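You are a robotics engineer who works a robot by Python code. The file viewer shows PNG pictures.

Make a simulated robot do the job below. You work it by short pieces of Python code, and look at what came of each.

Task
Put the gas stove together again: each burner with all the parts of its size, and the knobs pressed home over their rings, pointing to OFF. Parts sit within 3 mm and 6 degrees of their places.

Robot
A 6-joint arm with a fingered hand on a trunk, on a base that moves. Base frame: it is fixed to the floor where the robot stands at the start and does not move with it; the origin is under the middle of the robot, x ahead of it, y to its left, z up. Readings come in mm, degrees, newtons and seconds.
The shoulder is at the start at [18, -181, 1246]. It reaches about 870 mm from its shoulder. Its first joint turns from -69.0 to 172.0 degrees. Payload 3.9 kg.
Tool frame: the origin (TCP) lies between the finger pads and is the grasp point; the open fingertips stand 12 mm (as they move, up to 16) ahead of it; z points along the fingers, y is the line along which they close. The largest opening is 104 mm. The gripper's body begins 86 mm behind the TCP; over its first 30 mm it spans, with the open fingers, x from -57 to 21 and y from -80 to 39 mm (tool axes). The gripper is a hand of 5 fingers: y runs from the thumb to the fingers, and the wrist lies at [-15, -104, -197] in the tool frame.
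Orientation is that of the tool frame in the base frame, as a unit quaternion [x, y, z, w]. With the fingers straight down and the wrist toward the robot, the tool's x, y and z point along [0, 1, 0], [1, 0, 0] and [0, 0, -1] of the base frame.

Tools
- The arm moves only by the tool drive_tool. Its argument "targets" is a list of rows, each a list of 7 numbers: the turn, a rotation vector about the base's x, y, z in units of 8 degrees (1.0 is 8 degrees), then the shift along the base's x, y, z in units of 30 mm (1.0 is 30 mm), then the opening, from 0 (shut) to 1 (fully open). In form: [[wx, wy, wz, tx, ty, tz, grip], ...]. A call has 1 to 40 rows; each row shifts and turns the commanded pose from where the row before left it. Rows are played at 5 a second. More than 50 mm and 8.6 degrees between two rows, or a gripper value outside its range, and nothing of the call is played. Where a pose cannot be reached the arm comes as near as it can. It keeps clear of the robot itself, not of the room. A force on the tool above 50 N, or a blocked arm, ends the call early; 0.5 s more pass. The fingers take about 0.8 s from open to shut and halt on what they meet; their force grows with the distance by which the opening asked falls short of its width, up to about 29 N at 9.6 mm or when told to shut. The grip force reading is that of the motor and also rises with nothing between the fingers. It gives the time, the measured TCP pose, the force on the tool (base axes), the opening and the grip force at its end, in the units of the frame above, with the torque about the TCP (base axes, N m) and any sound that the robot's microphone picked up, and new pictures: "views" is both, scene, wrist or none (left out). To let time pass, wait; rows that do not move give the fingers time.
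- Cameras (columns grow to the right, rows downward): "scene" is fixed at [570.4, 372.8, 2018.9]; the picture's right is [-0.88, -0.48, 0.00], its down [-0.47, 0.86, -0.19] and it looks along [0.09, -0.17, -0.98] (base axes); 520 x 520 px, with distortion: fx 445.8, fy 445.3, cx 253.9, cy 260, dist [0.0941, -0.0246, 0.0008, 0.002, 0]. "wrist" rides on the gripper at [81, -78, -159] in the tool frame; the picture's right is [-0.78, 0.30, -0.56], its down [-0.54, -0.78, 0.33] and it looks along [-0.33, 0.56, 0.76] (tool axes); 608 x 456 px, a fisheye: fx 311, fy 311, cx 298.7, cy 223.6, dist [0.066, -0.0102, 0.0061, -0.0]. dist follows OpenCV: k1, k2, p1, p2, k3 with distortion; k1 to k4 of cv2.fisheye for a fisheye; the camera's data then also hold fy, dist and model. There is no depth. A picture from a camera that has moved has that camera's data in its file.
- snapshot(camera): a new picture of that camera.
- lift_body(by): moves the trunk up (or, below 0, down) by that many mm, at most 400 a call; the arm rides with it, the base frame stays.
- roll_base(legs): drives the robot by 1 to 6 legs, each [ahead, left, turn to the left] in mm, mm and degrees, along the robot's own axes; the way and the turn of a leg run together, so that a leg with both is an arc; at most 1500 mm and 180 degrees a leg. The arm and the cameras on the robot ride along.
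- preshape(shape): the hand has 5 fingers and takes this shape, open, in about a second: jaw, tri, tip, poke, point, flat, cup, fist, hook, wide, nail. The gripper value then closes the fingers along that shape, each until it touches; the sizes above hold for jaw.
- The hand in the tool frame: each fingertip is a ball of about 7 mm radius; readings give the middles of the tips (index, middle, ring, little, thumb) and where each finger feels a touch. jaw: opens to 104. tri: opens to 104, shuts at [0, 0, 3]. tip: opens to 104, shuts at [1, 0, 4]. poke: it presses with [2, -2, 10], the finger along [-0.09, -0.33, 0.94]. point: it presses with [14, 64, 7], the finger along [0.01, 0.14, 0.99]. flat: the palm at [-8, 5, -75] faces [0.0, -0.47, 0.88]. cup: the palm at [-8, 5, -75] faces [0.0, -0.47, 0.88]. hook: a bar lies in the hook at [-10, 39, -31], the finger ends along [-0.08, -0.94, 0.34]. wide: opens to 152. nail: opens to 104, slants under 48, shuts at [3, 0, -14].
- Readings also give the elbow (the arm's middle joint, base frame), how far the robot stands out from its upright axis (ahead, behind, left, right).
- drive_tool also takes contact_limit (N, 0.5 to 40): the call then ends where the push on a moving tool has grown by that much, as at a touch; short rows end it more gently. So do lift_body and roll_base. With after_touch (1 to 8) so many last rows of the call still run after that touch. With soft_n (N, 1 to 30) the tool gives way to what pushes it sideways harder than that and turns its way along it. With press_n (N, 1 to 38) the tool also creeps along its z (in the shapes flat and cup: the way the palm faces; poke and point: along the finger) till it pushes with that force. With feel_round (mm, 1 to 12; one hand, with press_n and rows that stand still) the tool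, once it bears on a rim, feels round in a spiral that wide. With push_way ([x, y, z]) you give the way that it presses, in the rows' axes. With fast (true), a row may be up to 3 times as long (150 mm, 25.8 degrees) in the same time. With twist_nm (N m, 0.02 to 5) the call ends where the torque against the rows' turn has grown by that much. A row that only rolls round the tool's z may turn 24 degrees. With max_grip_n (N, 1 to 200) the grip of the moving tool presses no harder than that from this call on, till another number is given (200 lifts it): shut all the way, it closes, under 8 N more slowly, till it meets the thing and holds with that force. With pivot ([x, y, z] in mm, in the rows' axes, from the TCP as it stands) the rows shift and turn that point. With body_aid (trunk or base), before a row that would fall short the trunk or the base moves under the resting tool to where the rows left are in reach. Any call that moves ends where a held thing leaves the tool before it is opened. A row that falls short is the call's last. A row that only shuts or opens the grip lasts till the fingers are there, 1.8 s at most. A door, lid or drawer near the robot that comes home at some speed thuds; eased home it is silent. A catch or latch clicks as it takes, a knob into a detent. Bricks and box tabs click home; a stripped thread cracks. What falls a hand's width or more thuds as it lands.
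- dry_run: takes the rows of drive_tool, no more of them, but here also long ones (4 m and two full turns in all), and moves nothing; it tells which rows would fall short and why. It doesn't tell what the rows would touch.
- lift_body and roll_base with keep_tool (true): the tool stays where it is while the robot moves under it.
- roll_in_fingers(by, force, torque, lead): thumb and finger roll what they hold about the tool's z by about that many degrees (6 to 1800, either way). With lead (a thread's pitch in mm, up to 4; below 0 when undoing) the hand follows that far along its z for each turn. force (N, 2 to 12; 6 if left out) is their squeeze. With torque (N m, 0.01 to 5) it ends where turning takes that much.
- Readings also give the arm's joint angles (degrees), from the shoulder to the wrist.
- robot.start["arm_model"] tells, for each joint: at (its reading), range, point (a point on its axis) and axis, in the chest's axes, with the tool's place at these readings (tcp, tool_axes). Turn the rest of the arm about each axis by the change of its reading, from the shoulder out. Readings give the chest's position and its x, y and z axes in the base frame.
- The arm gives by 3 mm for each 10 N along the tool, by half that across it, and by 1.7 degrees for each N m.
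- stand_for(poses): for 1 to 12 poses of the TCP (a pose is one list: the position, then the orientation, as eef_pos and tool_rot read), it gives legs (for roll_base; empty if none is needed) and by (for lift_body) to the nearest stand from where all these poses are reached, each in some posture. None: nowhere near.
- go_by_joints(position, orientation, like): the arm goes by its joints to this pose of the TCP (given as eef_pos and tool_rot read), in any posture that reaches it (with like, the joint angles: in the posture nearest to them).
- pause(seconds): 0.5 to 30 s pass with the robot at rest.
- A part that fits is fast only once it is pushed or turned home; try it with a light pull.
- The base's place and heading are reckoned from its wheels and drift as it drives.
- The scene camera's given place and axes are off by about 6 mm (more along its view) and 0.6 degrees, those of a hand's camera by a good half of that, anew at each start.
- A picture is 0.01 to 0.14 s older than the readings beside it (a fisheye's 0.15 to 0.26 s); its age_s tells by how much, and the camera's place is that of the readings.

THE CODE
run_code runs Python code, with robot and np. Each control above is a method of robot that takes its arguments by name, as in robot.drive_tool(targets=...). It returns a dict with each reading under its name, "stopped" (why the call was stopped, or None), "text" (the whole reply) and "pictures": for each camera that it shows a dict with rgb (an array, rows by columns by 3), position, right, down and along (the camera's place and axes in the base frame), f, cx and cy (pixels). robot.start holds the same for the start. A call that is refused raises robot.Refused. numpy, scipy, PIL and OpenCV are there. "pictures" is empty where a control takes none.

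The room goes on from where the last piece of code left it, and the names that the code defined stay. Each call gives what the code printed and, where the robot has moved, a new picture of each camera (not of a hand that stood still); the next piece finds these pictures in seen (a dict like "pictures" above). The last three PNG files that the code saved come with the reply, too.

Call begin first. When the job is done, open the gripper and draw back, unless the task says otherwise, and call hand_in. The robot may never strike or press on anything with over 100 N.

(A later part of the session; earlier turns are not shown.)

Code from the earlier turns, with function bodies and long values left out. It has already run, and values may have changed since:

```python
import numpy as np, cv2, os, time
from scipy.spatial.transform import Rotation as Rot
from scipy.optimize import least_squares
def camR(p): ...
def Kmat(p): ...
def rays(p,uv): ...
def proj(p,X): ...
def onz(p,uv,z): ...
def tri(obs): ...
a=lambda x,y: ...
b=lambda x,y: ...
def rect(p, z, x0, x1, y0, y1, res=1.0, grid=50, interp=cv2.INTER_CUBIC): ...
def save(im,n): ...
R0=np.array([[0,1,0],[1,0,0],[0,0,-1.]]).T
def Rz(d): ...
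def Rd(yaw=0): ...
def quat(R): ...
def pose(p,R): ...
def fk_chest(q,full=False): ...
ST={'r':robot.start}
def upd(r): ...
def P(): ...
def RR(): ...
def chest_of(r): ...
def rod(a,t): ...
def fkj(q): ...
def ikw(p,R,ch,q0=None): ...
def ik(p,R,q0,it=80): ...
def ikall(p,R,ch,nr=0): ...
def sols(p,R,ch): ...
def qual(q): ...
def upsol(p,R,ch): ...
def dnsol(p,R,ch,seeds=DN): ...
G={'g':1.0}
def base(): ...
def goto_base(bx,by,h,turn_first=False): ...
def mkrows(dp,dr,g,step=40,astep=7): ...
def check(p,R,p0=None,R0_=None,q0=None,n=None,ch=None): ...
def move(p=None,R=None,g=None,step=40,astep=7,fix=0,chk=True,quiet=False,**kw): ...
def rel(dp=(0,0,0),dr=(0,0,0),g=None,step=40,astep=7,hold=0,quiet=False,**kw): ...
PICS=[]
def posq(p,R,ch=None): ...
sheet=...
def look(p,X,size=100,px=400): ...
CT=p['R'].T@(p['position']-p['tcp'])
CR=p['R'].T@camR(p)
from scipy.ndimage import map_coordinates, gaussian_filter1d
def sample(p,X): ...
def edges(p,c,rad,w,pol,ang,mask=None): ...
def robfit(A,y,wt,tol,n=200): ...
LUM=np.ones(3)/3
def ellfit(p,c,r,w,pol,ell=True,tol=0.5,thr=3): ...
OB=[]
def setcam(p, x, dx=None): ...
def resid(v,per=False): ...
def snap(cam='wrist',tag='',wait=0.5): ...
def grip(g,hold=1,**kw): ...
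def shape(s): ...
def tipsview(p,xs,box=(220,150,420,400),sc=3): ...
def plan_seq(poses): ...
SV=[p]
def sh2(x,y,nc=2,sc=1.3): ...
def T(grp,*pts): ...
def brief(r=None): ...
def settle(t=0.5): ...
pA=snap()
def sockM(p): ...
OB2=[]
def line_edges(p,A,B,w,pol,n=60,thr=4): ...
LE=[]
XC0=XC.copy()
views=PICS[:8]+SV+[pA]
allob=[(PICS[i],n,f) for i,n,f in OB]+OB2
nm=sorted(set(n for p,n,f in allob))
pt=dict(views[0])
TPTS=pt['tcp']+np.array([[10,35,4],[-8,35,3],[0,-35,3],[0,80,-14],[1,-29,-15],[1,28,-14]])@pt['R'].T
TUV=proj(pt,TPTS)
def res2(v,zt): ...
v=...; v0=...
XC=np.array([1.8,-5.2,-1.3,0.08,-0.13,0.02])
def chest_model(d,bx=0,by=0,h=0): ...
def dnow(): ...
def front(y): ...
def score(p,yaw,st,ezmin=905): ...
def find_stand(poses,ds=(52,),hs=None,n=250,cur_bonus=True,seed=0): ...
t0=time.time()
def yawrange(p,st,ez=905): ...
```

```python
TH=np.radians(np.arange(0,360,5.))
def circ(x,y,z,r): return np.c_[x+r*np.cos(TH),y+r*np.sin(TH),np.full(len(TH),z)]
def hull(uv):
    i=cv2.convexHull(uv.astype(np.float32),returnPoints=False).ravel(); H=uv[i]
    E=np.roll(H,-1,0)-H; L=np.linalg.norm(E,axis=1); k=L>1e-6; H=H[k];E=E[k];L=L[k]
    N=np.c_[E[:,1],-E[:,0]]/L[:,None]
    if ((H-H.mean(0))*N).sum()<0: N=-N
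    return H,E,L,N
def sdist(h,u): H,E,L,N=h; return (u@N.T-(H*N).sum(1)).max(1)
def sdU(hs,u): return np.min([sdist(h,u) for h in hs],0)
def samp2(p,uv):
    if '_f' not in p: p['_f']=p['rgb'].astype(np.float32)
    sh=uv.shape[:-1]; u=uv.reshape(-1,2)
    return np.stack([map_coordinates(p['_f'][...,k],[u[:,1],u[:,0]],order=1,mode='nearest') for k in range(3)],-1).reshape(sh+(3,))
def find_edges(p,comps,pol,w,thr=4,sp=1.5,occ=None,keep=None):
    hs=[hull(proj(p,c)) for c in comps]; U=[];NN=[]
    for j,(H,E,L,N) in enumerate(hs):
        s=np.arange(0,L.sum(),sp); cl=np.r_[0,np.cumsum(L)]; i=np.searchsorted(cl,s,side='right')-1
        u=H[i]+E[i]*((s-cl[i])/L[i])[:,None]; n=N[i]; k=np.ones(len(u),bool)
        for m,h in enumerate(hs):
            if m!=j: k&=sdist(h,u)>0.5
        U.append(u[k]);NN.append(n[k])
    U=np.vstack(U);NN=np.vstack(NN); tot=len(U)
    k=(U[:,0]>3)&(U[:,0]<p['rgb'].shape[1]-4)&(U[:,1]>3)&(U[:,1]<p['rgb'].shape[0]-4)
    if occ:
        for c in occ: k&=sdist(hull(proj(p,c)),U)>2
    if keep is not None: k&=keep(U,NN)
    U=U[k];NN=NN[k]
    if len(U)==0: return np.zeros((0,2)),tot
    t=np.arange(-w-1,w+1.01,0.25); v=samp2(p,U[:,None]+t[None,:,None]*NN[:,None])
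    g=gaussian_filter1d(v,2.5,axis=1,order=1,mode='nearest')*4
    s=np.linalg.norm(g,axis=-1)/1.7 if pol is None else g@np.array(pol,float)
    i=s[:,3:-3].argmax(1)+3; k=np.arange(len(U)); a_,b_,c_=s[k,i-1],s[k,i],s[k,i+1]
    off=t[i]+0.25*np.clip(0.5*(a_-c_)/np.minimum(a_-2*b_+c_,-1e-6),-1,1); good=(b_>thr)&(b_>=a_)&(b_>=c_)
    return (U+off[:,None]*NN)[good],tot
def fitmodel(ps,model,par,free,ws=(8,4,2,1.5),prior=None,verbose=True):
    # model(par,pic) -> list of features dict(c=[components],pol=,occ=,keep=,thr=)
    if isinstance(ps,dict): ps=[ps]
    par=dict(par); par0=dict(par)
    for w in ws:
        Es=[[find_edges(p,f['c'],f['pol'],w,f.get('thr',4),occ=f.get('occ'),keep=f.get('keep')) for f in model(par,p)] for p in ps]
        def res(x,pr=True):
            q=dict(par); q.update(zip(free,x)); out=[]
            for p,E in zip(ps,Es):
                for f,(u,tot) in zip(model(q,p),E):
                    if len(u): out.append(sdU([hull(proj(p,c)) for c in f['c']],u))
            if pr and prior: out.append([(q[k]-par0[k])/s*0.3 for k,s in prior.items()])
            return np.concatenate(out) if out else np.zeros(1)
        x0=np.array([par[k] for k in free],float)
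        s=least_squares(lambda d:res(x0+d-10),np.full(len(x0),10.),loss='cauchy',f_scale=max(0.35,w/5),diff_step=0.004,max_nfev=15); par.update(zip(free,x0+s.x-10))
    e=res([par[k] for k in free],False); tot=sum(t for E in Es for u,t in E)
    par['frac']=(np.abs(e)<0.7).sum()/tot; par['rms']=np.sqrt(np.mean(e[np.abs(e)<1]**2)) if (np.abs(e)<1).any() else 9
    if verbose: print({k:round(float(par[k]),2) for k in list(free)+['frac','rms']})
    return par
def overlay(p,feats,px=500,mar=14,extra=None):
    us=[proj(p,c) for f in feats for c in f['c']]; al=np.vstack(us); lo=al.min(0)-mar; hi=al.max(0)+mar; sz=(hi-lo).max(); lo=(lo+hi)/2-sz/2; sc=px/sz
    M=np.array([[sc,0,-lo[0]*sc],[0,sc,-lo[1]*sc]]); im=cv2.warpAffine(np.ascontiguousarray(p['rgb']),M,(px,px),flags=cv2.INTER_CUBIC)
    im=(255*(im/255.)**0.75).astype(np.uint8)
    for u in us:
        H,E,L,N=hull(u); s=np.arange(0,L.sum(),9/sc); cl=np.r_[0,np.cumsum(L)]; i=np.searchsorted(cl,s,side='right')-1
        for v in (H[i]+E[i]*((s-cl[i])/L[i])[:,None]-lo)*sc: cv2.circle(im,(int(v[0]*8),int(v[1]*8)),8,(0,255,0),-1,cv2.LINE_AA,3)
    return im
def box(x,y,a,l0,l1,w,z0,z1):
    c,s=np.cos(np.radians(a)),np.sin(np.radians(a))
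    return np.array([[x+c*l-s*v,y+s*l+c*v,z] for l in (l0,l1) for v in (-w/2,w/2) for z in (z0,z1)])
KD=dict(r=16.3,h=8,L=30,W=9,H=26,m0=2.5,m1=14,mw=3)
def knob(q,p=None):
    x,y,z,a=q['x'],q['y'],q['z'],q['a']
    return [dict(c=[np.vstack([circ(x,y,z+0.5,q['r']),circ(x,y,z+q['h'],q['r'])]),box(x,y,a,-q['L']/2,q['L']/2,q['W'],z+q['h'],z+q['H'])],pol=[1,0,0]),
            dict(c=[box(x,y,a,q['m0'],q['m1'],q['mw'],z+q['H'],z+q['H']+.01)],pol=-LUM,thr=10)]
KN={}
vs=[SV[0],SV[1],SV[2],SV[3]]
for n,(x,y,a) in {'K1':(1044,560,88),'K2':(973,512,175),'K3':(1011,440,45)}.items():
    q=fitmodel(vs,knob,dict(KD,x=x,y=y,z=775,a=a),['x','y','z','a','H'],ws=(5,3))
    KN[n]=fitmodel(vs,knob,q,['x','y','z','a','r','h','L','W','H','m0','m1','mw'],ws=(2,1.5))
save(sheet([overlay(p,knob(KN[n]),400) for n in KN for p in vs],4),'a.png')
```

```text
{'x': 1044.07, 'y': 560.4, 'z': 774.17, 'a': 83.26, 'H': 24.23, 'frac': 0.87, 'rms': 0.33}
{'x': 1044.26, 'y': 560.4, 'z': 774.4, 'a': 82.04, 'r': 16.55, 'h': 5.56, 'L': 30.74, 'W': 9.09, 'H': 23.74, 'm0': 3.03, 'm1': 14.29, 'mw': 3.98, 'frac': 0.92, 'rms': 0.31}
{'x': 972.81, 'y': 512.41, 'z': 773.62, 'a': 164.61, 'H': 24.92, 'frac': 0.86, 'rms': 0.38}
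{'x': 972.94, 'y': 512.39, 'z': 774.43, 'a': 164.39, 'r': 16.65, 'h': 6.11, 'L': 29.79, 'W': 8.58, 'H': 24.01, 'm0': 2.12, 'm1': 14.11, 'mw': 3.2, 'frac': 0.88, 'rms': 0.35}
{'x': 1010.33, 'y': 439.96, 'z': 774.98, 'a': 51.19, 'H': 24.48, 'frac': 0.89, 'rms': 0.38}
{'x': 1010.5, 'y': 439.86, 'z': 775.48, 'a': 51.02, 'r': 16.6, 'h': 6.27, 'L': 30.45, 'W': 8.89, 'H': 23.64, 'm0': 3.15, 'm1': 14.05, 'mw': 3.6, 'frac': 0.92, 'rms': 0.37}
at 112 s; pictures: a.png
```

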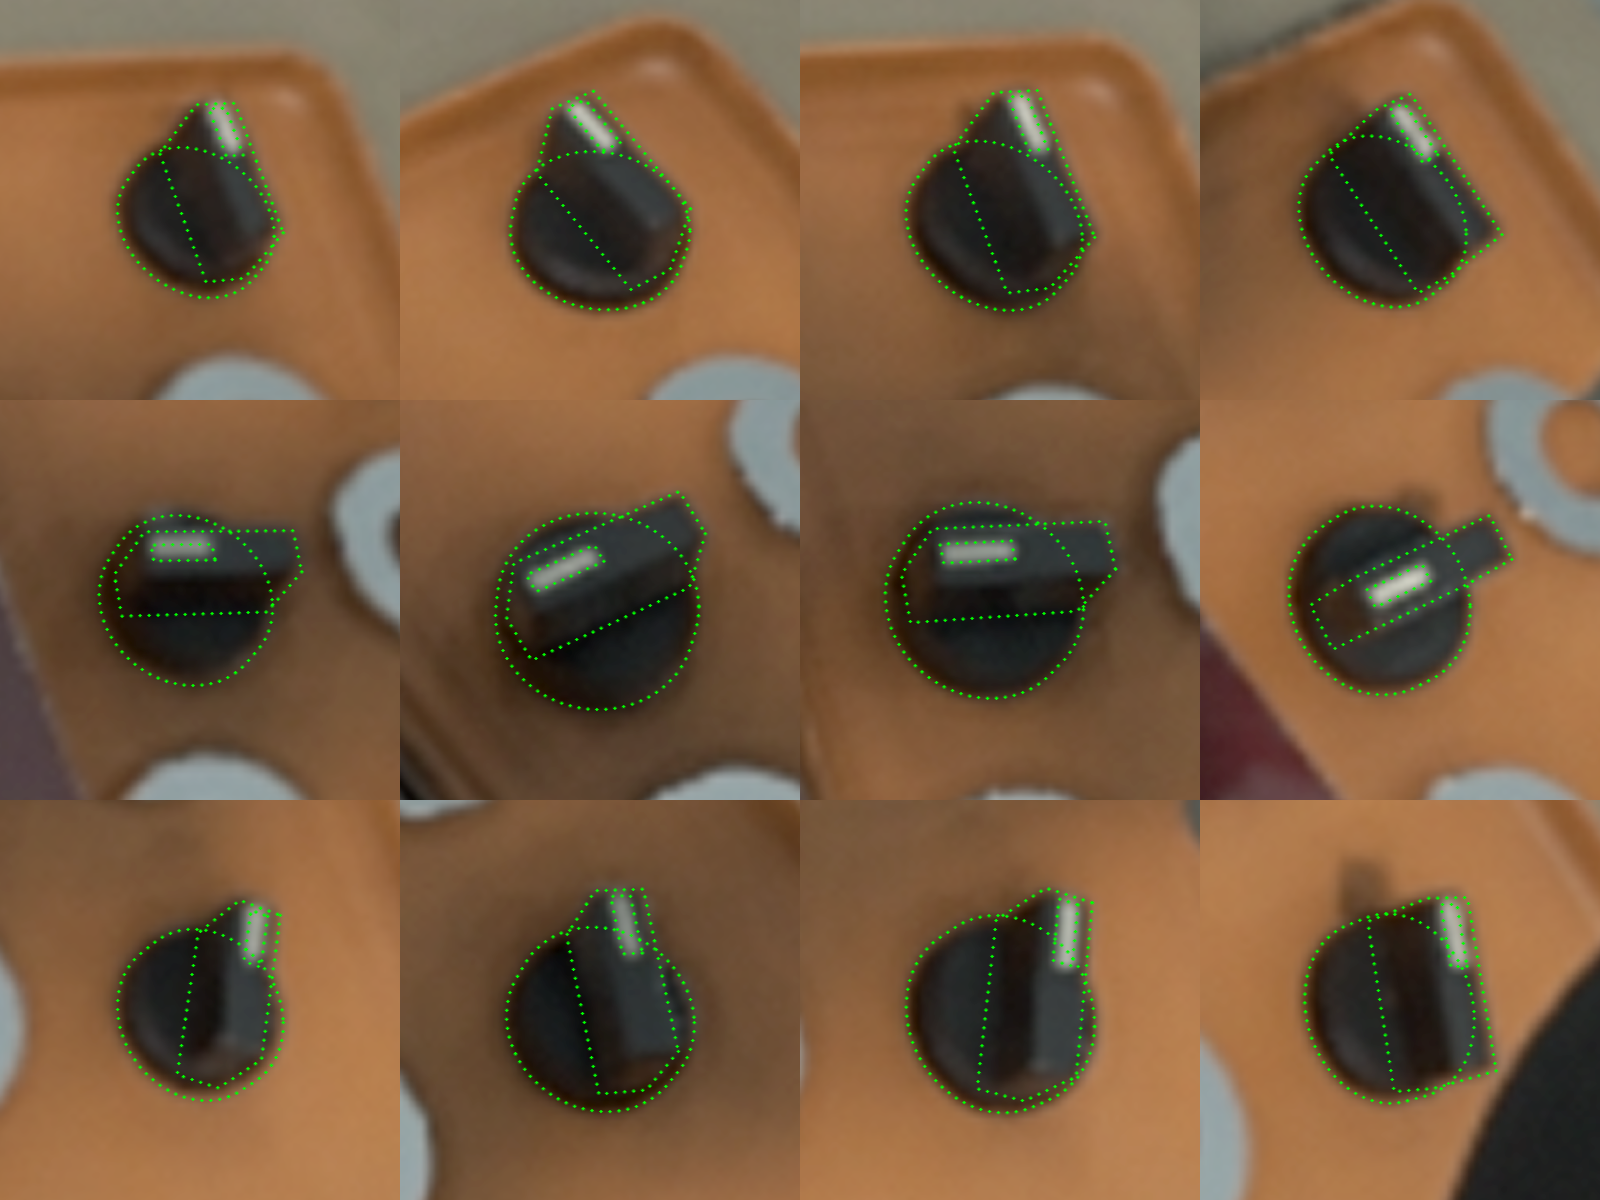

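```python
KD.update(r=16.6,h=6.2,L=30.3,W=8.9,H=23.9,m0=2.8,m1=14.1,mw=3.6)
EST={}
def sync():
    EST['p']=np.array(ST['r']['eef_pos'],float); EST['R']=Rot.from_quat(ST['r']['tool_rot']).as_matrix()
def Pm(): return np.array(ST['r']['eef_pos'],float)
def Rm(): return Rot.from_quat(ST['r']['tool_rot']).as_matrix()
def P(): return EST['p'].copy()
def RR(): return EST['R'].copy()
def blend(a=0.4):
    d=Pm()-EST['p']; dr=Rot.from_matrix(Rm()@EST['R'].T).as_rotvec()
    if np.linalg.norm(d)>5 or np.linalg.norm(dr)>0.04: print('  (est reset: reading off by',d,np.degrees(dr),')'); sync(); return
    EST['p']+=a*d; EST['R']=Rot.from_rotvec(a*dr).as_matrix()@EST['R']
sync()
def drive(rows,**kw):
    r=upd(robot.drive_tool(targets=rows,**kw))
    if r['stopped'] or any(k in kw for k in('press_n','soft_n','feel_round')): sync()
    else:
        for w in rows:
            EST['p']+=np.array(w[3:6])*30; EST['R']=Rot.from_rotvec(np.array(w[:3])*8,degrees=True).as_matrix()@EST['R']
    return r
def move(p=None,R=None,g=None,step=40,astep=7,chk=True,quiet=True,**kw):
    p=P() if p is None else np.array(p,float); R=RR() if R is None else (Rd(R) if np.isscalar(R) else R)
    if chk:
        ok,info,q=check(p,R)
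        if not ok: raise RuntimeError('path not ok %s %s'%(info,q))
    if g is not None: G['g']=g
    rows=mkrows(p-P(),np.degrees(Rot.from_matrix(R@RR().T).as_rotvec()),G['g'],step,astep)
    while rows:
        r=drive(rows[:40],**kw); rows=rows[40:]
        if r['stopped']: break
    if not quiet or r['stopped']: brief()
    if r['stopped'] and 'contact_limit' not in kw: raise RuntimeError('stopped')
    return r
def rel(dp=(0,0,0),dr=(0,0,0),g=None,step=40,astep=7,hold=0,quiet=False,**kw):
    if g is not None: G['g']=g
    r=drive(mkrows(np.array(dp,float),np.array(dr,float),G['g'],step,astep)+[[0,0,0,0,0,0,float(G['g'])]]*hold,**kw)
    if not quiet or r['stopped']: brief()
    return r
def check(p,R,p0=None,R0_=None,q0=None,n=None,ch=None):
    ch=ch or chest_of(ST['r']); q=np.array(ST['r']['joint angles']) if q0 is None else q0
    p0=P() if p0 is None else p0; Ra=RR() if R0_ is None else R0_
    dr=Rot.from_matrix(R@Ra.T).as_rotvec(); n=n or int(np.linalg.norm(p-p0)/40+np.degrees(np.linalg.norm(dr))/10)+1
    mm=99;ss=999;ec=9999
    for i in range(1,n+1):
        q,e,pp=ikw(p0+(p-p0)*i/n,Rot.from_rotvec(dr*i/n).as_matrix()@Ra,ch,q)
        if e>1: return False,(i,n,e),q
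        m,s=qual(q); mm=min(mm,m); ss=min(ss,s); el=pp[2]
        ec=min(ec,max(el[2]-(905 if el[1]>100 else 850),front(el[1])-el[0]-70))
    return (mm>2.5 and ss>18 and ec>0 and q[1]<72),(round(mm),round(ss),round(ec)),q
def snap(cam='wrist',tag='',wait=0.5,bl=True):
    if wait:
        upd(robot.pause(seconds=wait))
        if bl: blend()
    r=robot.snapshot(camera=cam); p=dict(r['pictures'][cam])
    p.update(base=base(),tag=tag,cam=cam,id=len(PICS),q=np.array(ST['r']['joint angles']),tips=np.array(ST['r']['fingertips']),gap=ST['r']['finger_gap'],shape=ST['r']['shape'])
    if cam=='wrist':
        p['Rm']=camR(p)@CR.T; p['tcpm']=np.array(p['position'])-p['Rm']@CT
        p['R']=RR() if bl else p['Rm']; p['tcp']=P() if bl else p['tcpm']; setcam(p,XC)
    PICS.append(p); return p
def trunk(d):
    by=dnow()-d
    if abs(by)>8:
        r=upd(robot.lift_body(by=float(by),keep_tool=True)); settle(); sync(); print('trunk',round(dnow()),end=' '); brief()
def robotframe(p,z=None):
    b=base(); return Rz(b[2])@np.array(p,float)+[b[0],b[1],0]
def stand(bx,by,h,**kw):
    r=goto_base(bx,by,h,**kw)
    if r is not None:
        if r['stopped']: sync(); raise RuntimeError('base stopped')
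        settle(); sync()
move(robotframe([650,-360,950]),36)
stand(210,370,52)
move([940,540,930],52)
trunk(145)
print(ST['r']['elbow'])
```

```text
base [214.8 373.8  51.8] t 115.5 p [894.2, 663.7, 948.0] e [-0.1  0.1 52.2] F [-0.1, -1.1, 0.6] gap 61.3 gf 0.1  
trunk 144 t 120.0 p [939.5, 538.8, 931.0] e [ 0.   0.  51.9] F [0.6, 0.9, 0.3] gap 61.3 gf 0.1  {'mean force': [0.2, -0.03, -0.01]}
[680.3, 308.4, 936.2]
at 120 s; pictures: scene, wrist
```

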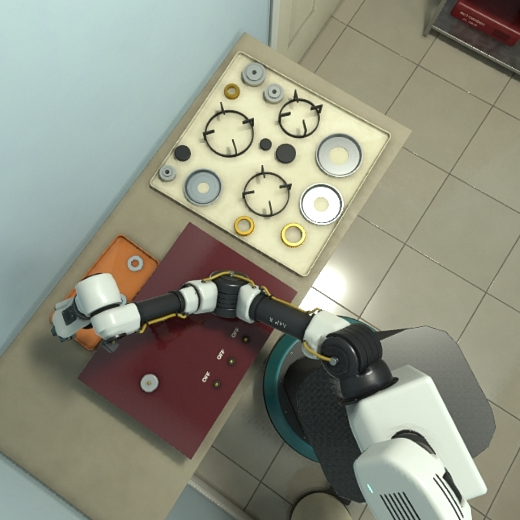

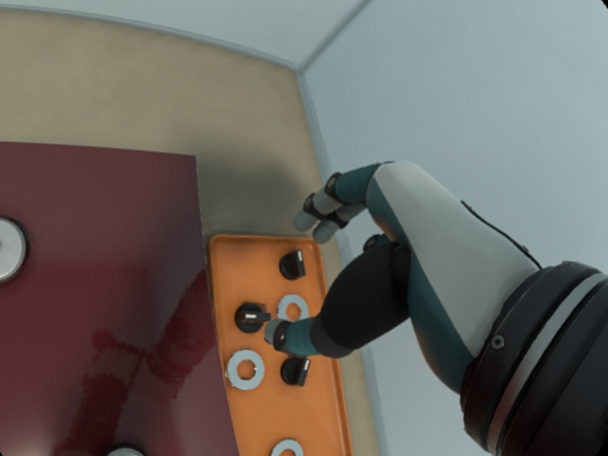

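```python
def info(p,yaw,st):
    ch=chest_model(st[3],*st[:3]); q,n,pp=ikw(np.array(p,float),Rd(yaw) if np.isscalar(yaw) else yaw,ch,[50,20,0,80,20,-85,0])
    return None if n>1 else (tuple(int(v) for v in qual(q)),pp[2].round(0).astype(int).tolist())
b=base()
for d in (80,110,144):
    print(d,[info(p,y,[*b,d]) for p,y in [([973,512,794],74),([1010,440,794],-39),([1044,560,794],-8)]])
print(info(P(),RR(),[*b,144]),chest_model(144,*b)[0],ST['r']['chest position'])
p=snap()
for n in KN:
    q=fitmodel(p,knob,dict(KN[n],**KD),['x','y','a'],ws=(10,5,2))
```

```text
80 [((41, 59), [658, 310, 985]), ((32, 68), [635, 375, 969]), None]
110 [((37, 66), [665, 298, 955]), ((26, 78), [641, 370, 936]), ((25, 35), [652, 445, 1001])]
144 [((34, 70), [673, 288, 926]), ((20, 85), [651, 368, 903]), ((37, 57), [656, 440, 952])]
((19, 78), [681, 304, 938]) [ 226.33  384.4  1102.7 ] [225.5, 380.5, 1102.8]
{'x': 1043.41, 'y': 563.96, 'a': 81.99, 'frac': 0.95, 'rms': 0.22}
{'x': 972.27, 'y': 515.74, 'a': 165.6, 'frac': 0.96, 'rms': 0.23}
{'x': 1009.98, 'y': 443.28, 'a': 51.3, 'frac': 0.95, 'rms': 0.26}
at 121 s; pictures: scene, wrist
```

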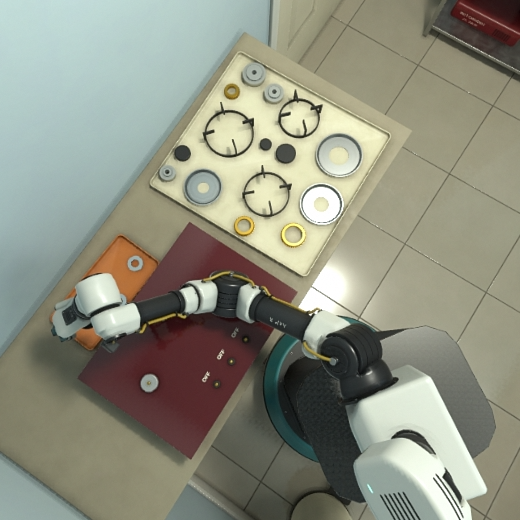

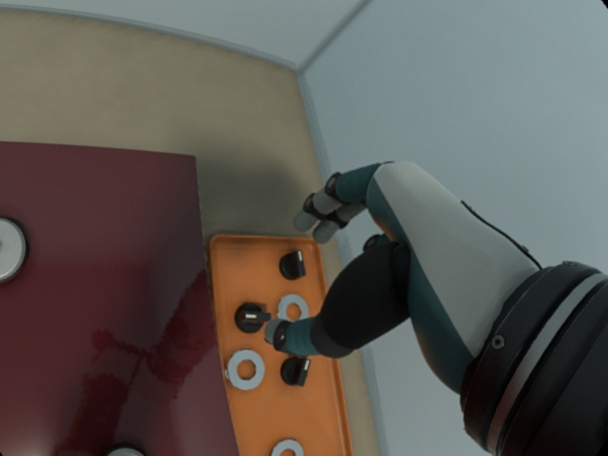

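```python
def check(p,R,p0=None,R0_=None,q0=None,n=None,ch=None):
    ch=ch or chest_of(ST['r']); q=np.array(ST['r']['joint angles']) if q0 is None else q0
    p0=P() if p0 is None else p0; Ra=RR() if R0_ is None else R0_
    dr=Rot.from_matrix(R@Ra.T).as_rotvec(); n=n or int(np.linalg.norm(p-p0)/40+np.degrees(np.linalg.norm(dr))/10)+1
    mm=99;ss=999;ec=9999
    for i in range(1,n+1):
        q,e,pp=ikw(p0+(p-p0)*i/n,Rot.from_rotvec(dr*i/n).as_matrix()@Ra,ch,q)
        if e>1: return False,(i,n,e),q
        m,s=qual(q); mm=min(mm,m); ss=min(ss,s); el=pp[2]
        ec=min(ec,max(el[2]-(EZ['stove'] if el[1]>100 else EZ['tray']),front(el[1])+(30 if el[2]>890 else 0)-el[0]-60))
    return (mm>2.5 and ss>18 and ec>0 and q[1]<72),(round(mm),round(ss),round(ec)),q
EZ={'stove':922,'tray':870}
trunk(80)
grip(0.33)
move([972,516,900],75.5); move([972,516,830])
p=snap(); q=fitmodel(p,knob,dict(KD,x=972.3,y=515.7,z=774.5,a=165),['x','y','a'],ws=(6,3,2))
print(fitmodel(p,knob,q,['x','y','a','z'],ws=(2,))['z'], ST['r']['fingertips'],P())
save(overlay(p,knob(q),600,60),'a.png')
```

```text
trunk 84 t 122.8 p [939.3, 537.9, 930.0] e [ 0.   0.  52.1] F [-0.6, 0.3, 0.5] gap 61.3 gf 0.1  {'mean force': [0.28, -0.19, -0.15]}
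t 124.2 p [939.2, 538.0, 930.2] e [ 0.   0.  52.1] F [-0.5, -0.9, 0.9] gap 33.7 gf 0.1  {'mean force': [0.0, -0.32, -0.27]}
{'x': 972.54, 'y': 515.71, 'a': 163.94, 'frac': 0.8, 'rms': 0.36}
{'x': 972.48, 'y': 515.67, 'a': 163.9, 'z': 774.64, 'frac': 0.81, 'rms': 0.36}
774.6433152269929 [[8.9, 24.3, 3.7], [-8.8, 24.5, 4.2], [-24.6, -7.2, -54.4], [-36.4, -8.7, -62.0], [-0.4, -25.6, 2.9]] [971.84 516.   829.92]
at 128 s; pictures: scene, wrist, a.png
```

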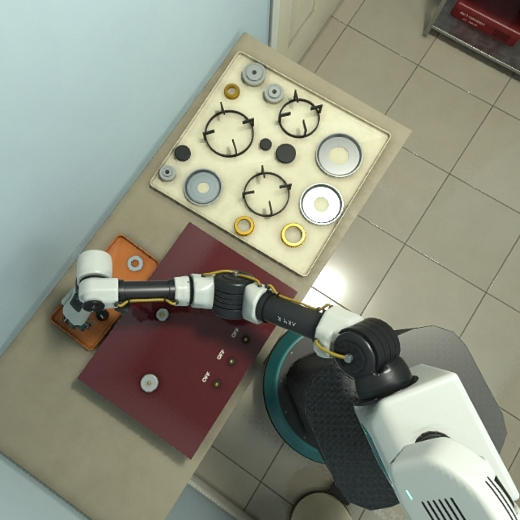

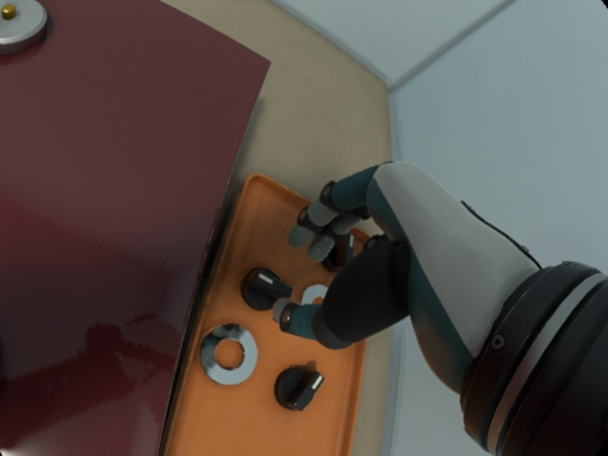

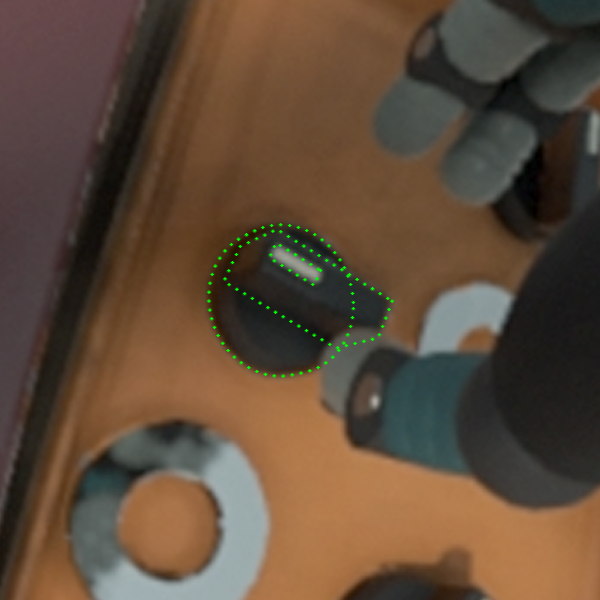

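```python
move([q['x'],q['y'],805],74.5)
move([q['x'],q['y'],795.5],step=3,contact_limit=3,quiet=False)
r=grip(0.0,max_grip_n=12); print(r['fingertips'])
rel([0,0,15],step=5)
p=snap(); q2=fitmodel(p,knob,dict(q,z=q['z']+15),['x','y','a','z'],ws=(4,2),prior={'z':0.5})
print(P())
save(overlay(p,knob(q2),600,60),'a.png')
```

```text
t 129.6 p [972.9, 518.1, 795.6] e [-0.1 -0.1 74.7] F [0.1, 0.7, 0.1] gap 35.1 gf 0.0  
t 131.7 p [972.8, 518.1, 795.8] e [-0.1 -0.1 74.7] F [-0.5, -0.1, 0.6] gap 5.3 gf 11.8  {'mean force': [-0.06, 0.04, -0.06], 'touch': [[9.7, 3.4, 4.5], [-9.4, 4.5, 3.5], None, None, [-0.2, -5.9, 3.0]]}
[[9.1, 6.5, 4.4], [-9.6, 9.4, 2.9], [-24.6, -7.5, -62.6], [-36.5, -7.5, -66.5], [-0.8, -11.2, 2.6]]
t 132.7 p [974.2, 516.7, 808.7] e [-0.1 -0.1 74.7] F [-0.2, 0.0, -0.3] gap 5.3 gf 12.3  {'touch': [[9.7, 2.7, 3.5], [-10.3, 5.0, 3.5], None, None, [-0.1, -6.9, 2.9]]}
{'x': 971.11, 'y': 514.36, 'a': 168.32, 'z': 792.48, 'frac': 0.56, 'rms': 0.32}
[972.41 516.35 810.9 ]
at 133 s; pictures: scene, wrist, a.png
```

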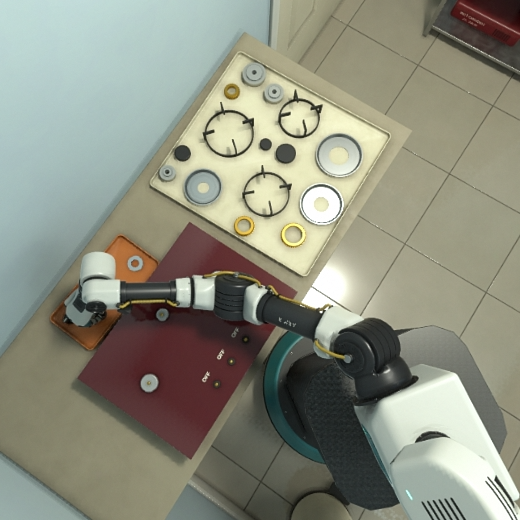

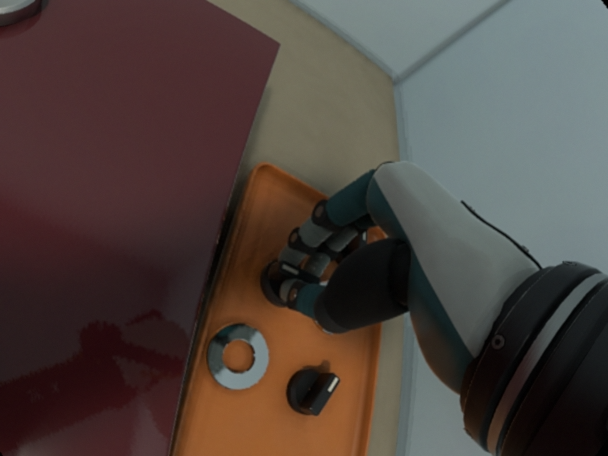

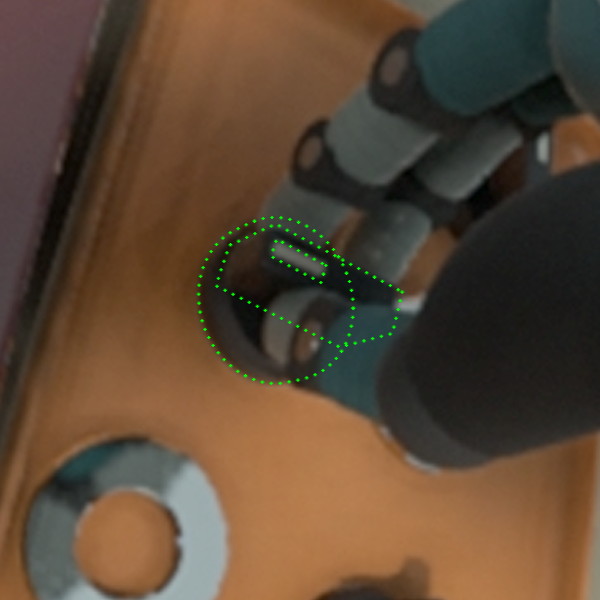

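```python
move([972,516,905],step=25)
b=base()
for h in (52,40):
  for d in (52,84):
    print(h,d,[(p[:2],(lambda o:o[0] if o else None)(yawrange(p,[b[0],b[1],h,d]))) for p in ([860,520,868],[865,630,868],[800,660,868],[870,580,868],[810,520,868])])
for p in ([860,520,868],[865,630,868],[800,660,868]):
    print(find_stand([(p,115),([p[0],p[1],920],115)]),find_stand([(p,130),([p[0],p[1],920],130)]))
```

```text
52 52 [([860, 520], (-48, 4, 125, 945)), ([865, 630], (-68, 11, 36, 1073)), ([800, 660], (-58, 4, 83, 1010)), ([870, 580], (-68, 4, 75, 1018)), ([810, 520], (-28, 6, 133, 906))]
52 84 [([860, 520], (-28, 6, 127, 899)), ([865, 630], (-78, 4, 29, 1067)), ([800, 660], (-38, 7, 117, 945)), ([870, 580], (-48, 4, 112, 949)), ([810, 520], (-18, 4, 115, 874))]
40 52 [([860, 520], (-70, 5, 80, 1013)), ([865, 630], (-50, 13, 25, 1092)), ([800, 660], (-60, 7, 30, 1086)), ([870, 580], (-60, 15, 50, 1057)), ([810, 520], (-50, 7, 127, 950))]
40 84 [([860, 520], (-60, 3, 105, 962)), ([865, 630], (-50, 12, 52, 1038)), ([800, 660], (-70, 7, 20, 1083)), ([870, 580], (-70, 8, 44, 1048)), ([810, 520], (-50, 3, 133, 922))]
(array([210., 310.,  62.,  52.]), 65) (array([208., 290.,  70.,  52.]), 52)
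(array([213., 357.,  67.,  52.]), 64) (array([214., 371.,  72.,  52.]), 51)
(array([213., 354.,  68.,  52.]), 75) (array([214., 378.,  70.,  52.]), 65)
at 134 s; pictures: scene, wrist
```

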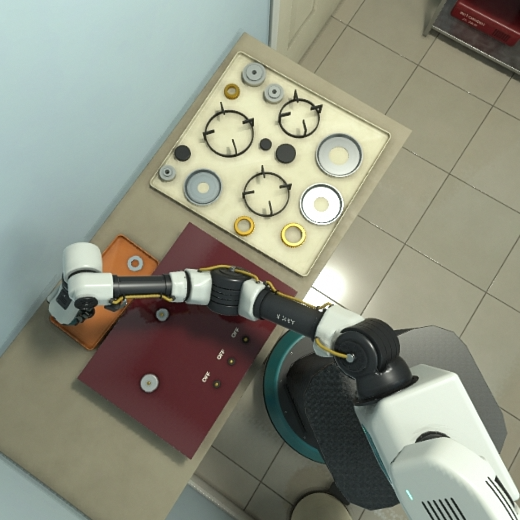

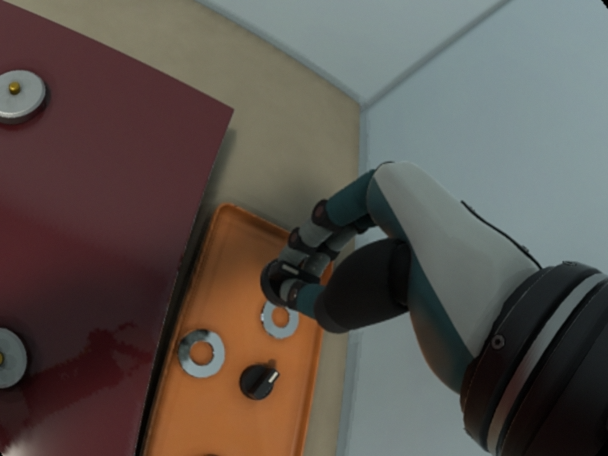

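```python
trunk(50)
move([900,600,905],20)
move([868,632,885],-53,quiet=False); print(ST['r']['joint angles'])
move([868,632,873],step=6)
r=rel([0,0,-10],step=1,contact_limit=1.5)
```

```text
trunk 50 t 136.3 p [973.6, 517.0, 904.8] e [ 0.  -0.2 74.6] F [0.4, 0.9, -0.2] gap 4.5 gf 11.7  {'mean force': [0.21, 0.05, -0.13], 'touch': [[8.0, 3.2, 4.1], [-9.8, 4.8, 2.9], None, None, [0.3, -6.9, 3.5]]}
t 141.0 p [866.5, 632.2, 885.6] e [ -0.3   0.1 -53.2] F [0.5, 0.4, -0.4] gap 3.8 gf 12.4  {'touch': [[8.0, 2.3, 4.0], [-10.1, 5.0, 3.8], None, None, [0.4, -6.7, 2.6]]}
[60.6, 1.8, 0.0, 40.5, -36.0, -104.3, 96.4]
t 143.7 p [866.7, 631.0, 870.3] e [ -0.3   0.1 -53. ] F [0.6, -0.6, 1.5] gap 3.8 gf 11.4 STOP:stopped in row 6: the force on the tool changed by as much as was asked; the commanded pose now lies on the row's line, as far along as the tool got {'touch': [[7.7, 2.4, 4.5], [-10.7, 3.9, 4.4], None, None, [0.1, -6.3, 3.2]], 'stopped in row 6': "the force on the tool changed by as much as was asked; the commanded pose now lies on the row's line, as far along as the tool got"}
at 144 s; pictures: scene, wrist
```

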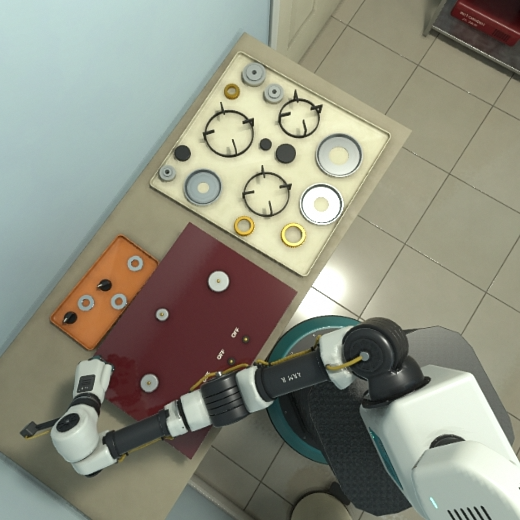

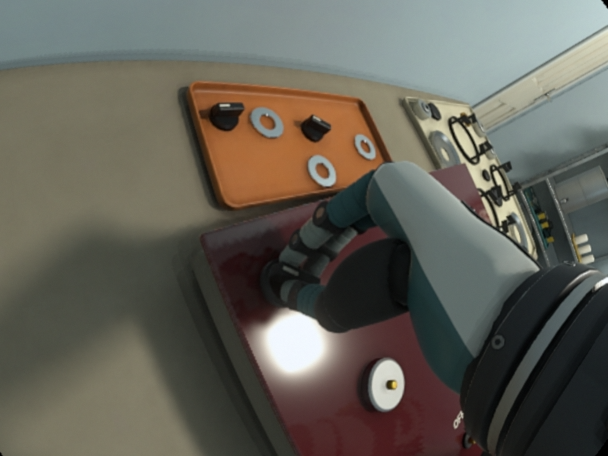

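```python
def brief(r=None):
    r=r or ST['r']
    R=Rot.from_quat(r['tool_rot']).as_matrix()
    e=Rot.from_matrix(R@R0.T).as_euler('xyz',degrees=True)
    skip=('stopped','text','time_s','eef_pos','tool_rot','wrist_force','moment','finger_gap','grasp_force','shape','fingertips','joint angles','elbow','trunk travel left (down, up)','robot x, y, heading','stands out','chest position','chest axes','pictures','arm_model',"joints allow a turn about the tool's z of")
    extra={k:v for k,v in r.items() if k not in skip and not k.startswith('stopped in')}
    print('t',r['time_s'],'p',r['eef_pos'],'e',e.round(1),'F',r['wrist_force'],'gap',r['finger_gap'],'gf',r['grasp_force'],'STOP:'+str(r['stopped']).split('; the commanded')[0] if r['stopped'] else '',extra if extra else '')
settle(); brief()
grip(0.33); rel([0,0,35],step=12)
p=snap(); q=fitmodel(p,knob,dict(KD,x=867,y=631,z=848,a=40),['x','y','a'],ws=(8,4,2)); KP={'K2':q}
q2=fitmodel(p,knob,q,['x','y','a','z'],ws=(2,2))
save(overlay(p,knob(q),600,60),'a.png')
```

```text
t 144.2 p [866.6, 631.3, 870.4] e [ -0.3   0.2 -53. ] F [-0.2, -0.2, -0.5] gap 4.1 gf 11.8  {'mean force': [0.09, 0.02, 0.41], 'touch': [[7.9, 2.6, 3.4], [-9.1, 3.7, 3.0], None, None, [0.1, -6.5, 2.6]]}
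t 146.0 p [866.4, 630.8, 870.4] e [ -0.3   0.2 -53. ] F [0.2, 0.3, 0.0] gap 33.1 gf 0.1  {'mean force': [0.06, -0.09, -0.02]}
t 147.1 p [866.7, 630.6, 906.8] e [ -0.3   0.2 -53. ] F [0.4, 0.5, 0.7] gap 33.1 gf 0.0  
{'x': 864.72, 'y': 631.06, 'a': 43.18, 'frac': 0.42, 'rms': 0.45}
{'x': 865.74, 'y': 634.91, 'a': 41.34, 'z': 854.55, 'frac': 0.49, 'rms': 0.39}
at 148 s; pictures: scene, wrist, a.png
```

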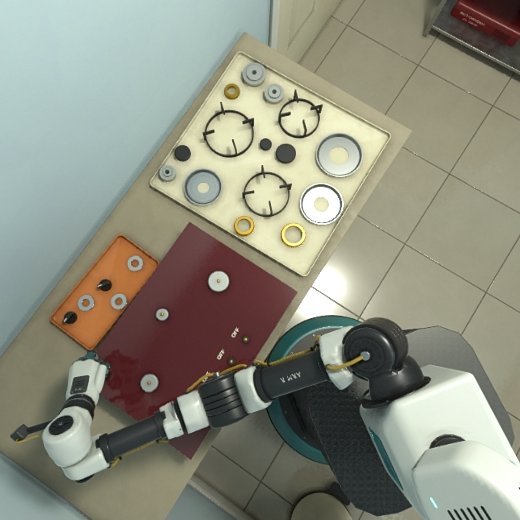

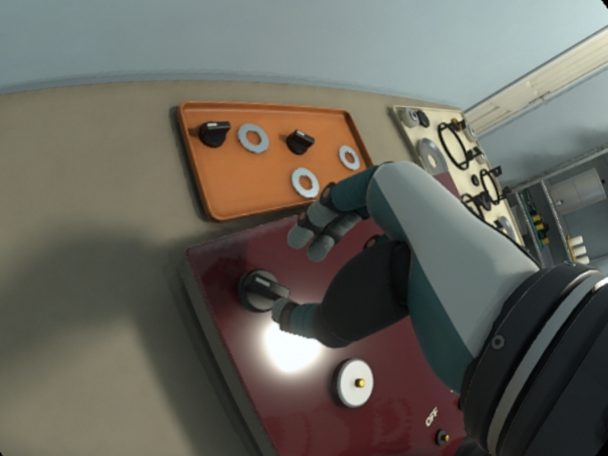

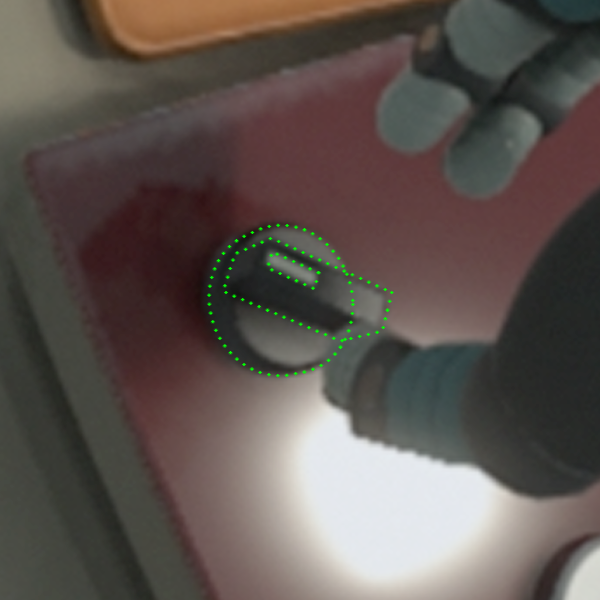

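```python
ZT=773.7; ZS=848.0
def pick_knob(x,y,z,a,yaw,zhov=905,dz=21.5,gn=12):
    grip(0.33)
    move([x,y,zhov],yaw); move([x,y,z+56])
    p=snap(); q=fitmodel(p,knob,dict(KD,x=x,y=y,z=z+0.7,a=a),['x','y','a'],ws=(8,4,2))
    save(overlay(p,knob(q),500,60),'a.png')
    assert q['frac']>0.55 and np.hypot(q['x']-x,q['y']-y)<8
    yaw+=q['a']-a
    move([q['x'],q['y'],z+dz+9],yaw)
    r=move([q['x'],q['y'],z+dz],step=3,contact_limit=3,quiet=False); assert not r['stopped']
    r=grip(0.0,max_grip_n=gn); assert r['finger_gap']>2
    rel([0,0,15],step=5)
move([900,580,915],-39)
trunk(80)
pick_knob(1010,443.3,ZT,51.3,-39)
move([1010,443,905],step=25)
trunk(50)
move([872,568,890],-53); move([872,568,874],step=6)
r=rel([0,0,-10],step=1,contact_limit=1.5)
```

```text
trunk 78 t 150.5 p [899.9, 579.9, 914.0] e [  0.4  -0.3 -39.1] F [-0.9, -0.2, -0.2] gap 33.1 gf 0.0  {'mean force': [0.32, 0.11, -0.09]}
t 150.8 p [899.9, 579.9, 914.0] e [  0.4  -0.3 -39.1] F [0.8, 0.1, 0.1] gap 33.1 gf 0.0  {'mean force': [0.23, -0.37, 0.29]}
{'x': 1011.79, 'y': 440.62, 'a': 53.31, 'frac': 0.81, 'rms': 0.37}
t 155.5 p [1012.6, 441.1, 795.0] e [ -0.2   0.5 -37. ] F [1.4, -0.1, 0.2] gap 33.1 gf 0.0  
t 157.3 p [1011.6, 441.4, 796.0] e [ -0.1   0.4 -37. ] F [0.2, -0.1, 1.0] gap 6.8 gf 9.0  {'mean force': [0.09, 0.12, 0.47], 'touch': [[8.6, 3.7, 5.3], [-10.3, 4.6, 2.8], None, None, [0.2, -7.8, 3.0]]}
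t 158.3 p [1012.0, 440.6, 810.6] e [ -0.1   0.4 -37. ] F [0.1, 0.5, 0.1] gap 4.3 gf 8.3  {'touch': [[8.7, 1.8, 4.0], [-9.4, 2.8, 4.2], None, None, [-1.0, -7.8, 3.6]]}
trunk 53 t 161.2 p [1011.6, 443.5, 905.6] e [ -0.1   0.4 -37. ] F [0.3, 0.4, 0.2] gap 5.9 gf 8.1  {'mean force': [0.0, 0.11, -0.36], 'touch': [[7.7, 2.4, 5.2], [-8.8, 2.5, 3.1], None, None, [0.2, -8.5, 4.0]]}
t 165.9 p [871.9, 567.4, 868.8] e [ -0.2  -0.2 -52.9] F [0.3, 0.3, 0.0] gap 6.5 gf 10.4 STOP:stopped in row 8: the force on the tool changed by as much as was asked {'touch': [[8.5, 4.0, 5.7], [-9.0, 4.1, 3.0], None, None, [1.0, -8.3, 3.3]]}
at 166 s; pictures: scene, wrist, a.png
```

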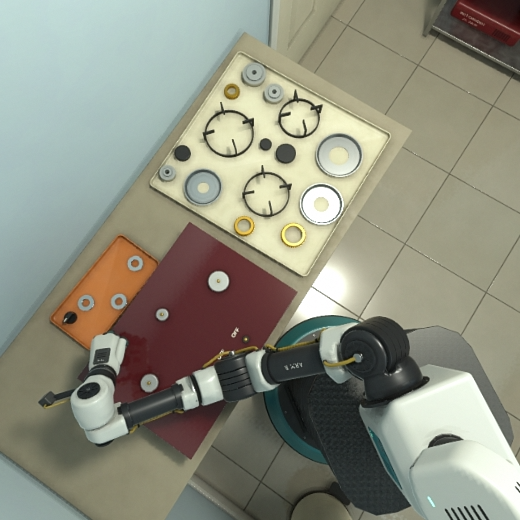

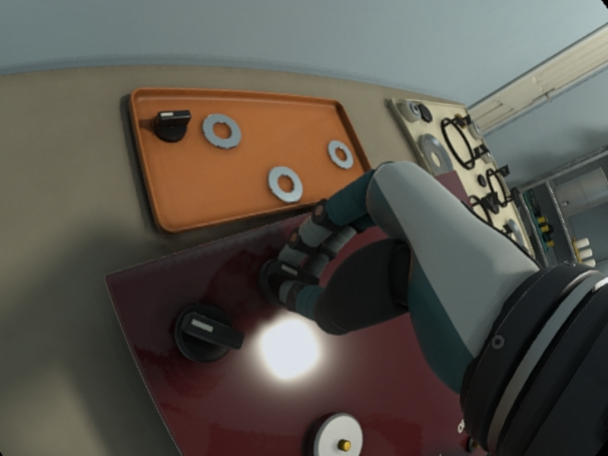

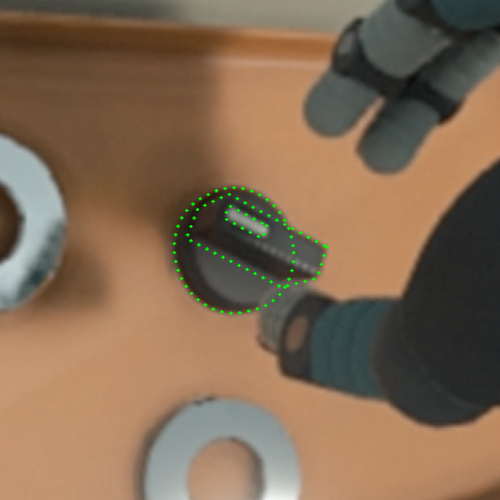

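```python
grip(0.33); rel([0,0,38],step=12)
p=snap(); KP['K3']=fitmodel(p,knob,dict(KD,x=871,y=567,z=848,a=40),['x','y','a'],ws=(8,4,2))
move([960,560,915],-8)
trunk(140)
pick_knob(1044,563,ZT,82,-8)
move([1044,563,905],step=25); move([960,540,910])
trunk(50)
print(check(np.array([876,505,869.]),Rd(-48)))
```

```text
t 167.1 p [870.2, 568.0, 869.4] e [ -0.2  -0.2 -52.9] F [-0.2, -0.8, -0.3] gap 35.3 gf 0.1  {'mean force': [0.01, -0.26, 0.07]}
t 168.4 p [870.9, 566.9, 906.9] e [ -0.1  -0.2 -52.9] F [0.1, -0.1, 0.3] gap 35.4 gf 0.0  
{'x': 870.3, 'y': 567.1, 'a': 43.48, 'frac': 0.43, 'rms': 0.5}
trunk 140 t 173.4 p [958.5, 560.4, 916.6] e [ 0.3 -0.3 -8.1] F [-1.3, -0.2, -0.1] gap 35.7 gf 0.0  {'mean force': [-0.17, 0.0, 0.0]}
t 173.7 p [958.5, 560.4, 916.4] e [ 0.3 -0.3 -8.1] F [0.3, 0.2, 0.5] gap 35.7 gf 0.1  {'mean force': [0.11, -0.4, -0.19]}
{'x': 1043.81, 'y': 561.7, 'a': 84.92, 'frac': 0.74, 'rms': 0.39}
t 178.1 p [1044.9, 562.3, 793.5] e [-0.   0.3 -5.1] F [0.2, 0.1, 0.5] gap 35.7 gf 0.1  
t 179.8 p [1043.9, 562.1, 795.3] e [ 0.1  0.2 -5.1] F [-0.4, 0.8, 2.5] gap 6.1 gf 11.9  {'mean force': [0.02, -0.08, 0.55], 'touch': [[5.8, 6.7, 9.3], [-8.7, 1.0, 4.3], None, None, [-0.3, -10.9, 5.6]]}
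t 180.9 p [1044.5, 562.9, 808.6] e [-0.   0.3 -5.1] F [0.1, 0.0, -0.2] gap 4.8 gf 11.7  {'touch': [[8.4, 1.9, 4.1], [-9.4, 2.1, 3.9], None, None, [0.2, -9.2, 2.4]]}
Traceback (most recent call last):
  File "code41", line 7, in <module>
    move([1044,563,905],step=25); move([960,540,910])
                                  ~~~~^^^^^^^^^^^^^^^
  File "code33", line 26, in move
    if not ok: raise RuntimeError('path not ok %s %s'%(info,q))
               ^^^^^^^^^^^^^^^^^^^^^^^^^^^^^^^^^^^^^^^^^^^^^^^^
RuntimeError: path not ok (13, 87, -4) [  55.84   24.98    0.     80.6    -7.39 -101.63   39.29]
at 182 s; pictures: scene, wrist, a.png
```

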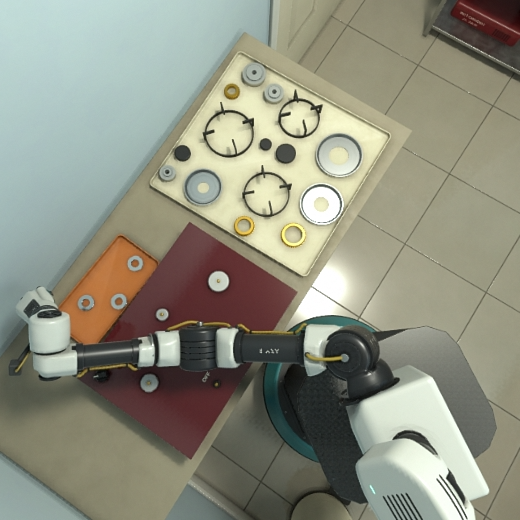

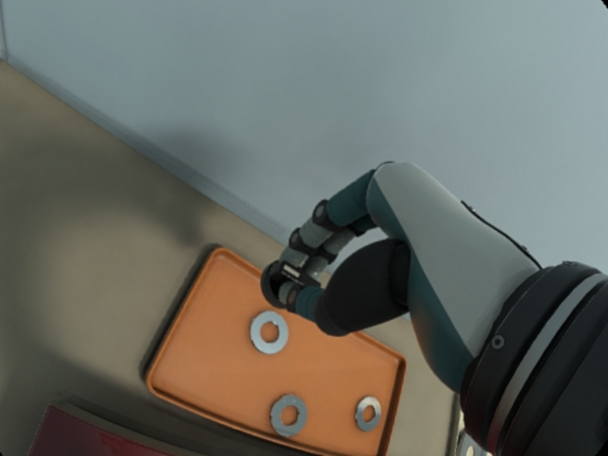

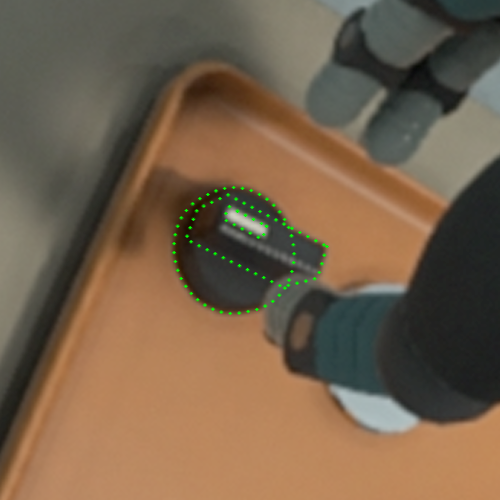

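```python
move([985,555,920])
trunk(50)
for y in (-53,-48,-44): print(check(np.array([876,505,869.]),Rd(y)))
move([876,505,892],-48); move([876,505,874],step=6)
r=rel([0,0,-10],step=1,contact_limit=1.5)
assert r['stopped'] and abs(r['eef_pos'][2]-869)<3
grip(0.33); rel([0,0,38],step=12)
p=snap(); KP['K1']=fitmodel(p,knob,dict(KD,x=876,y=505,z=848,a=44),['x','y','a'],ws=(8,4,2))
```

```text
trunk 54 t 185.8 p [985.1, 555.9, 919.7] e [-0.1  0.2 -5.1] F [0.2, 0.0, -0.9] gap 4.8 gf 12.3  {'mean force': [0.34, -0.15, -0.03], 'touch': [[8.0, 2.1, 3.2], [-8.9, 2.6, 3.9], None, None, [0.0, -9.4, 2.5]]}
(np.True_, (3, 95, 33), array([  41.83,   13.71,    0.  ,   71.31,  -28.1 , -111.67,   85.9 ]))
(np.True_, (5, 96, 27), array([  40.12,   14.07,    0.  ,   74.29,  -27.43, -109.98,   81.64]))
(np.True_, (6, 96, 23), array([  38.78,   14.42,    0.  ,   76.61,  -26.65, -108.62,   78.32]))
Traceback (most recent call last):
  File "code42", line 5, in <module>
    move([876,505,892],-48); move([876,505,874],step=6)
    ~~~~^^^^^^^^^^^^^^^^^^^
  File "code33", line 26, in move
    if not ok: raise RuntimeError('path not ok %s %s'%(info,q))
               ^^^^^^^^^^^^^^^^^^^^^^^^^^^^^^^^^^^^^^^^^^^^^^^^
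RuntimeError: path not ok (2, 96, 34) [  41.85   14.4     0.     75.77  -27.96 -112.55   79.6 ]
at 186 s; pictures: scene, wrist
```

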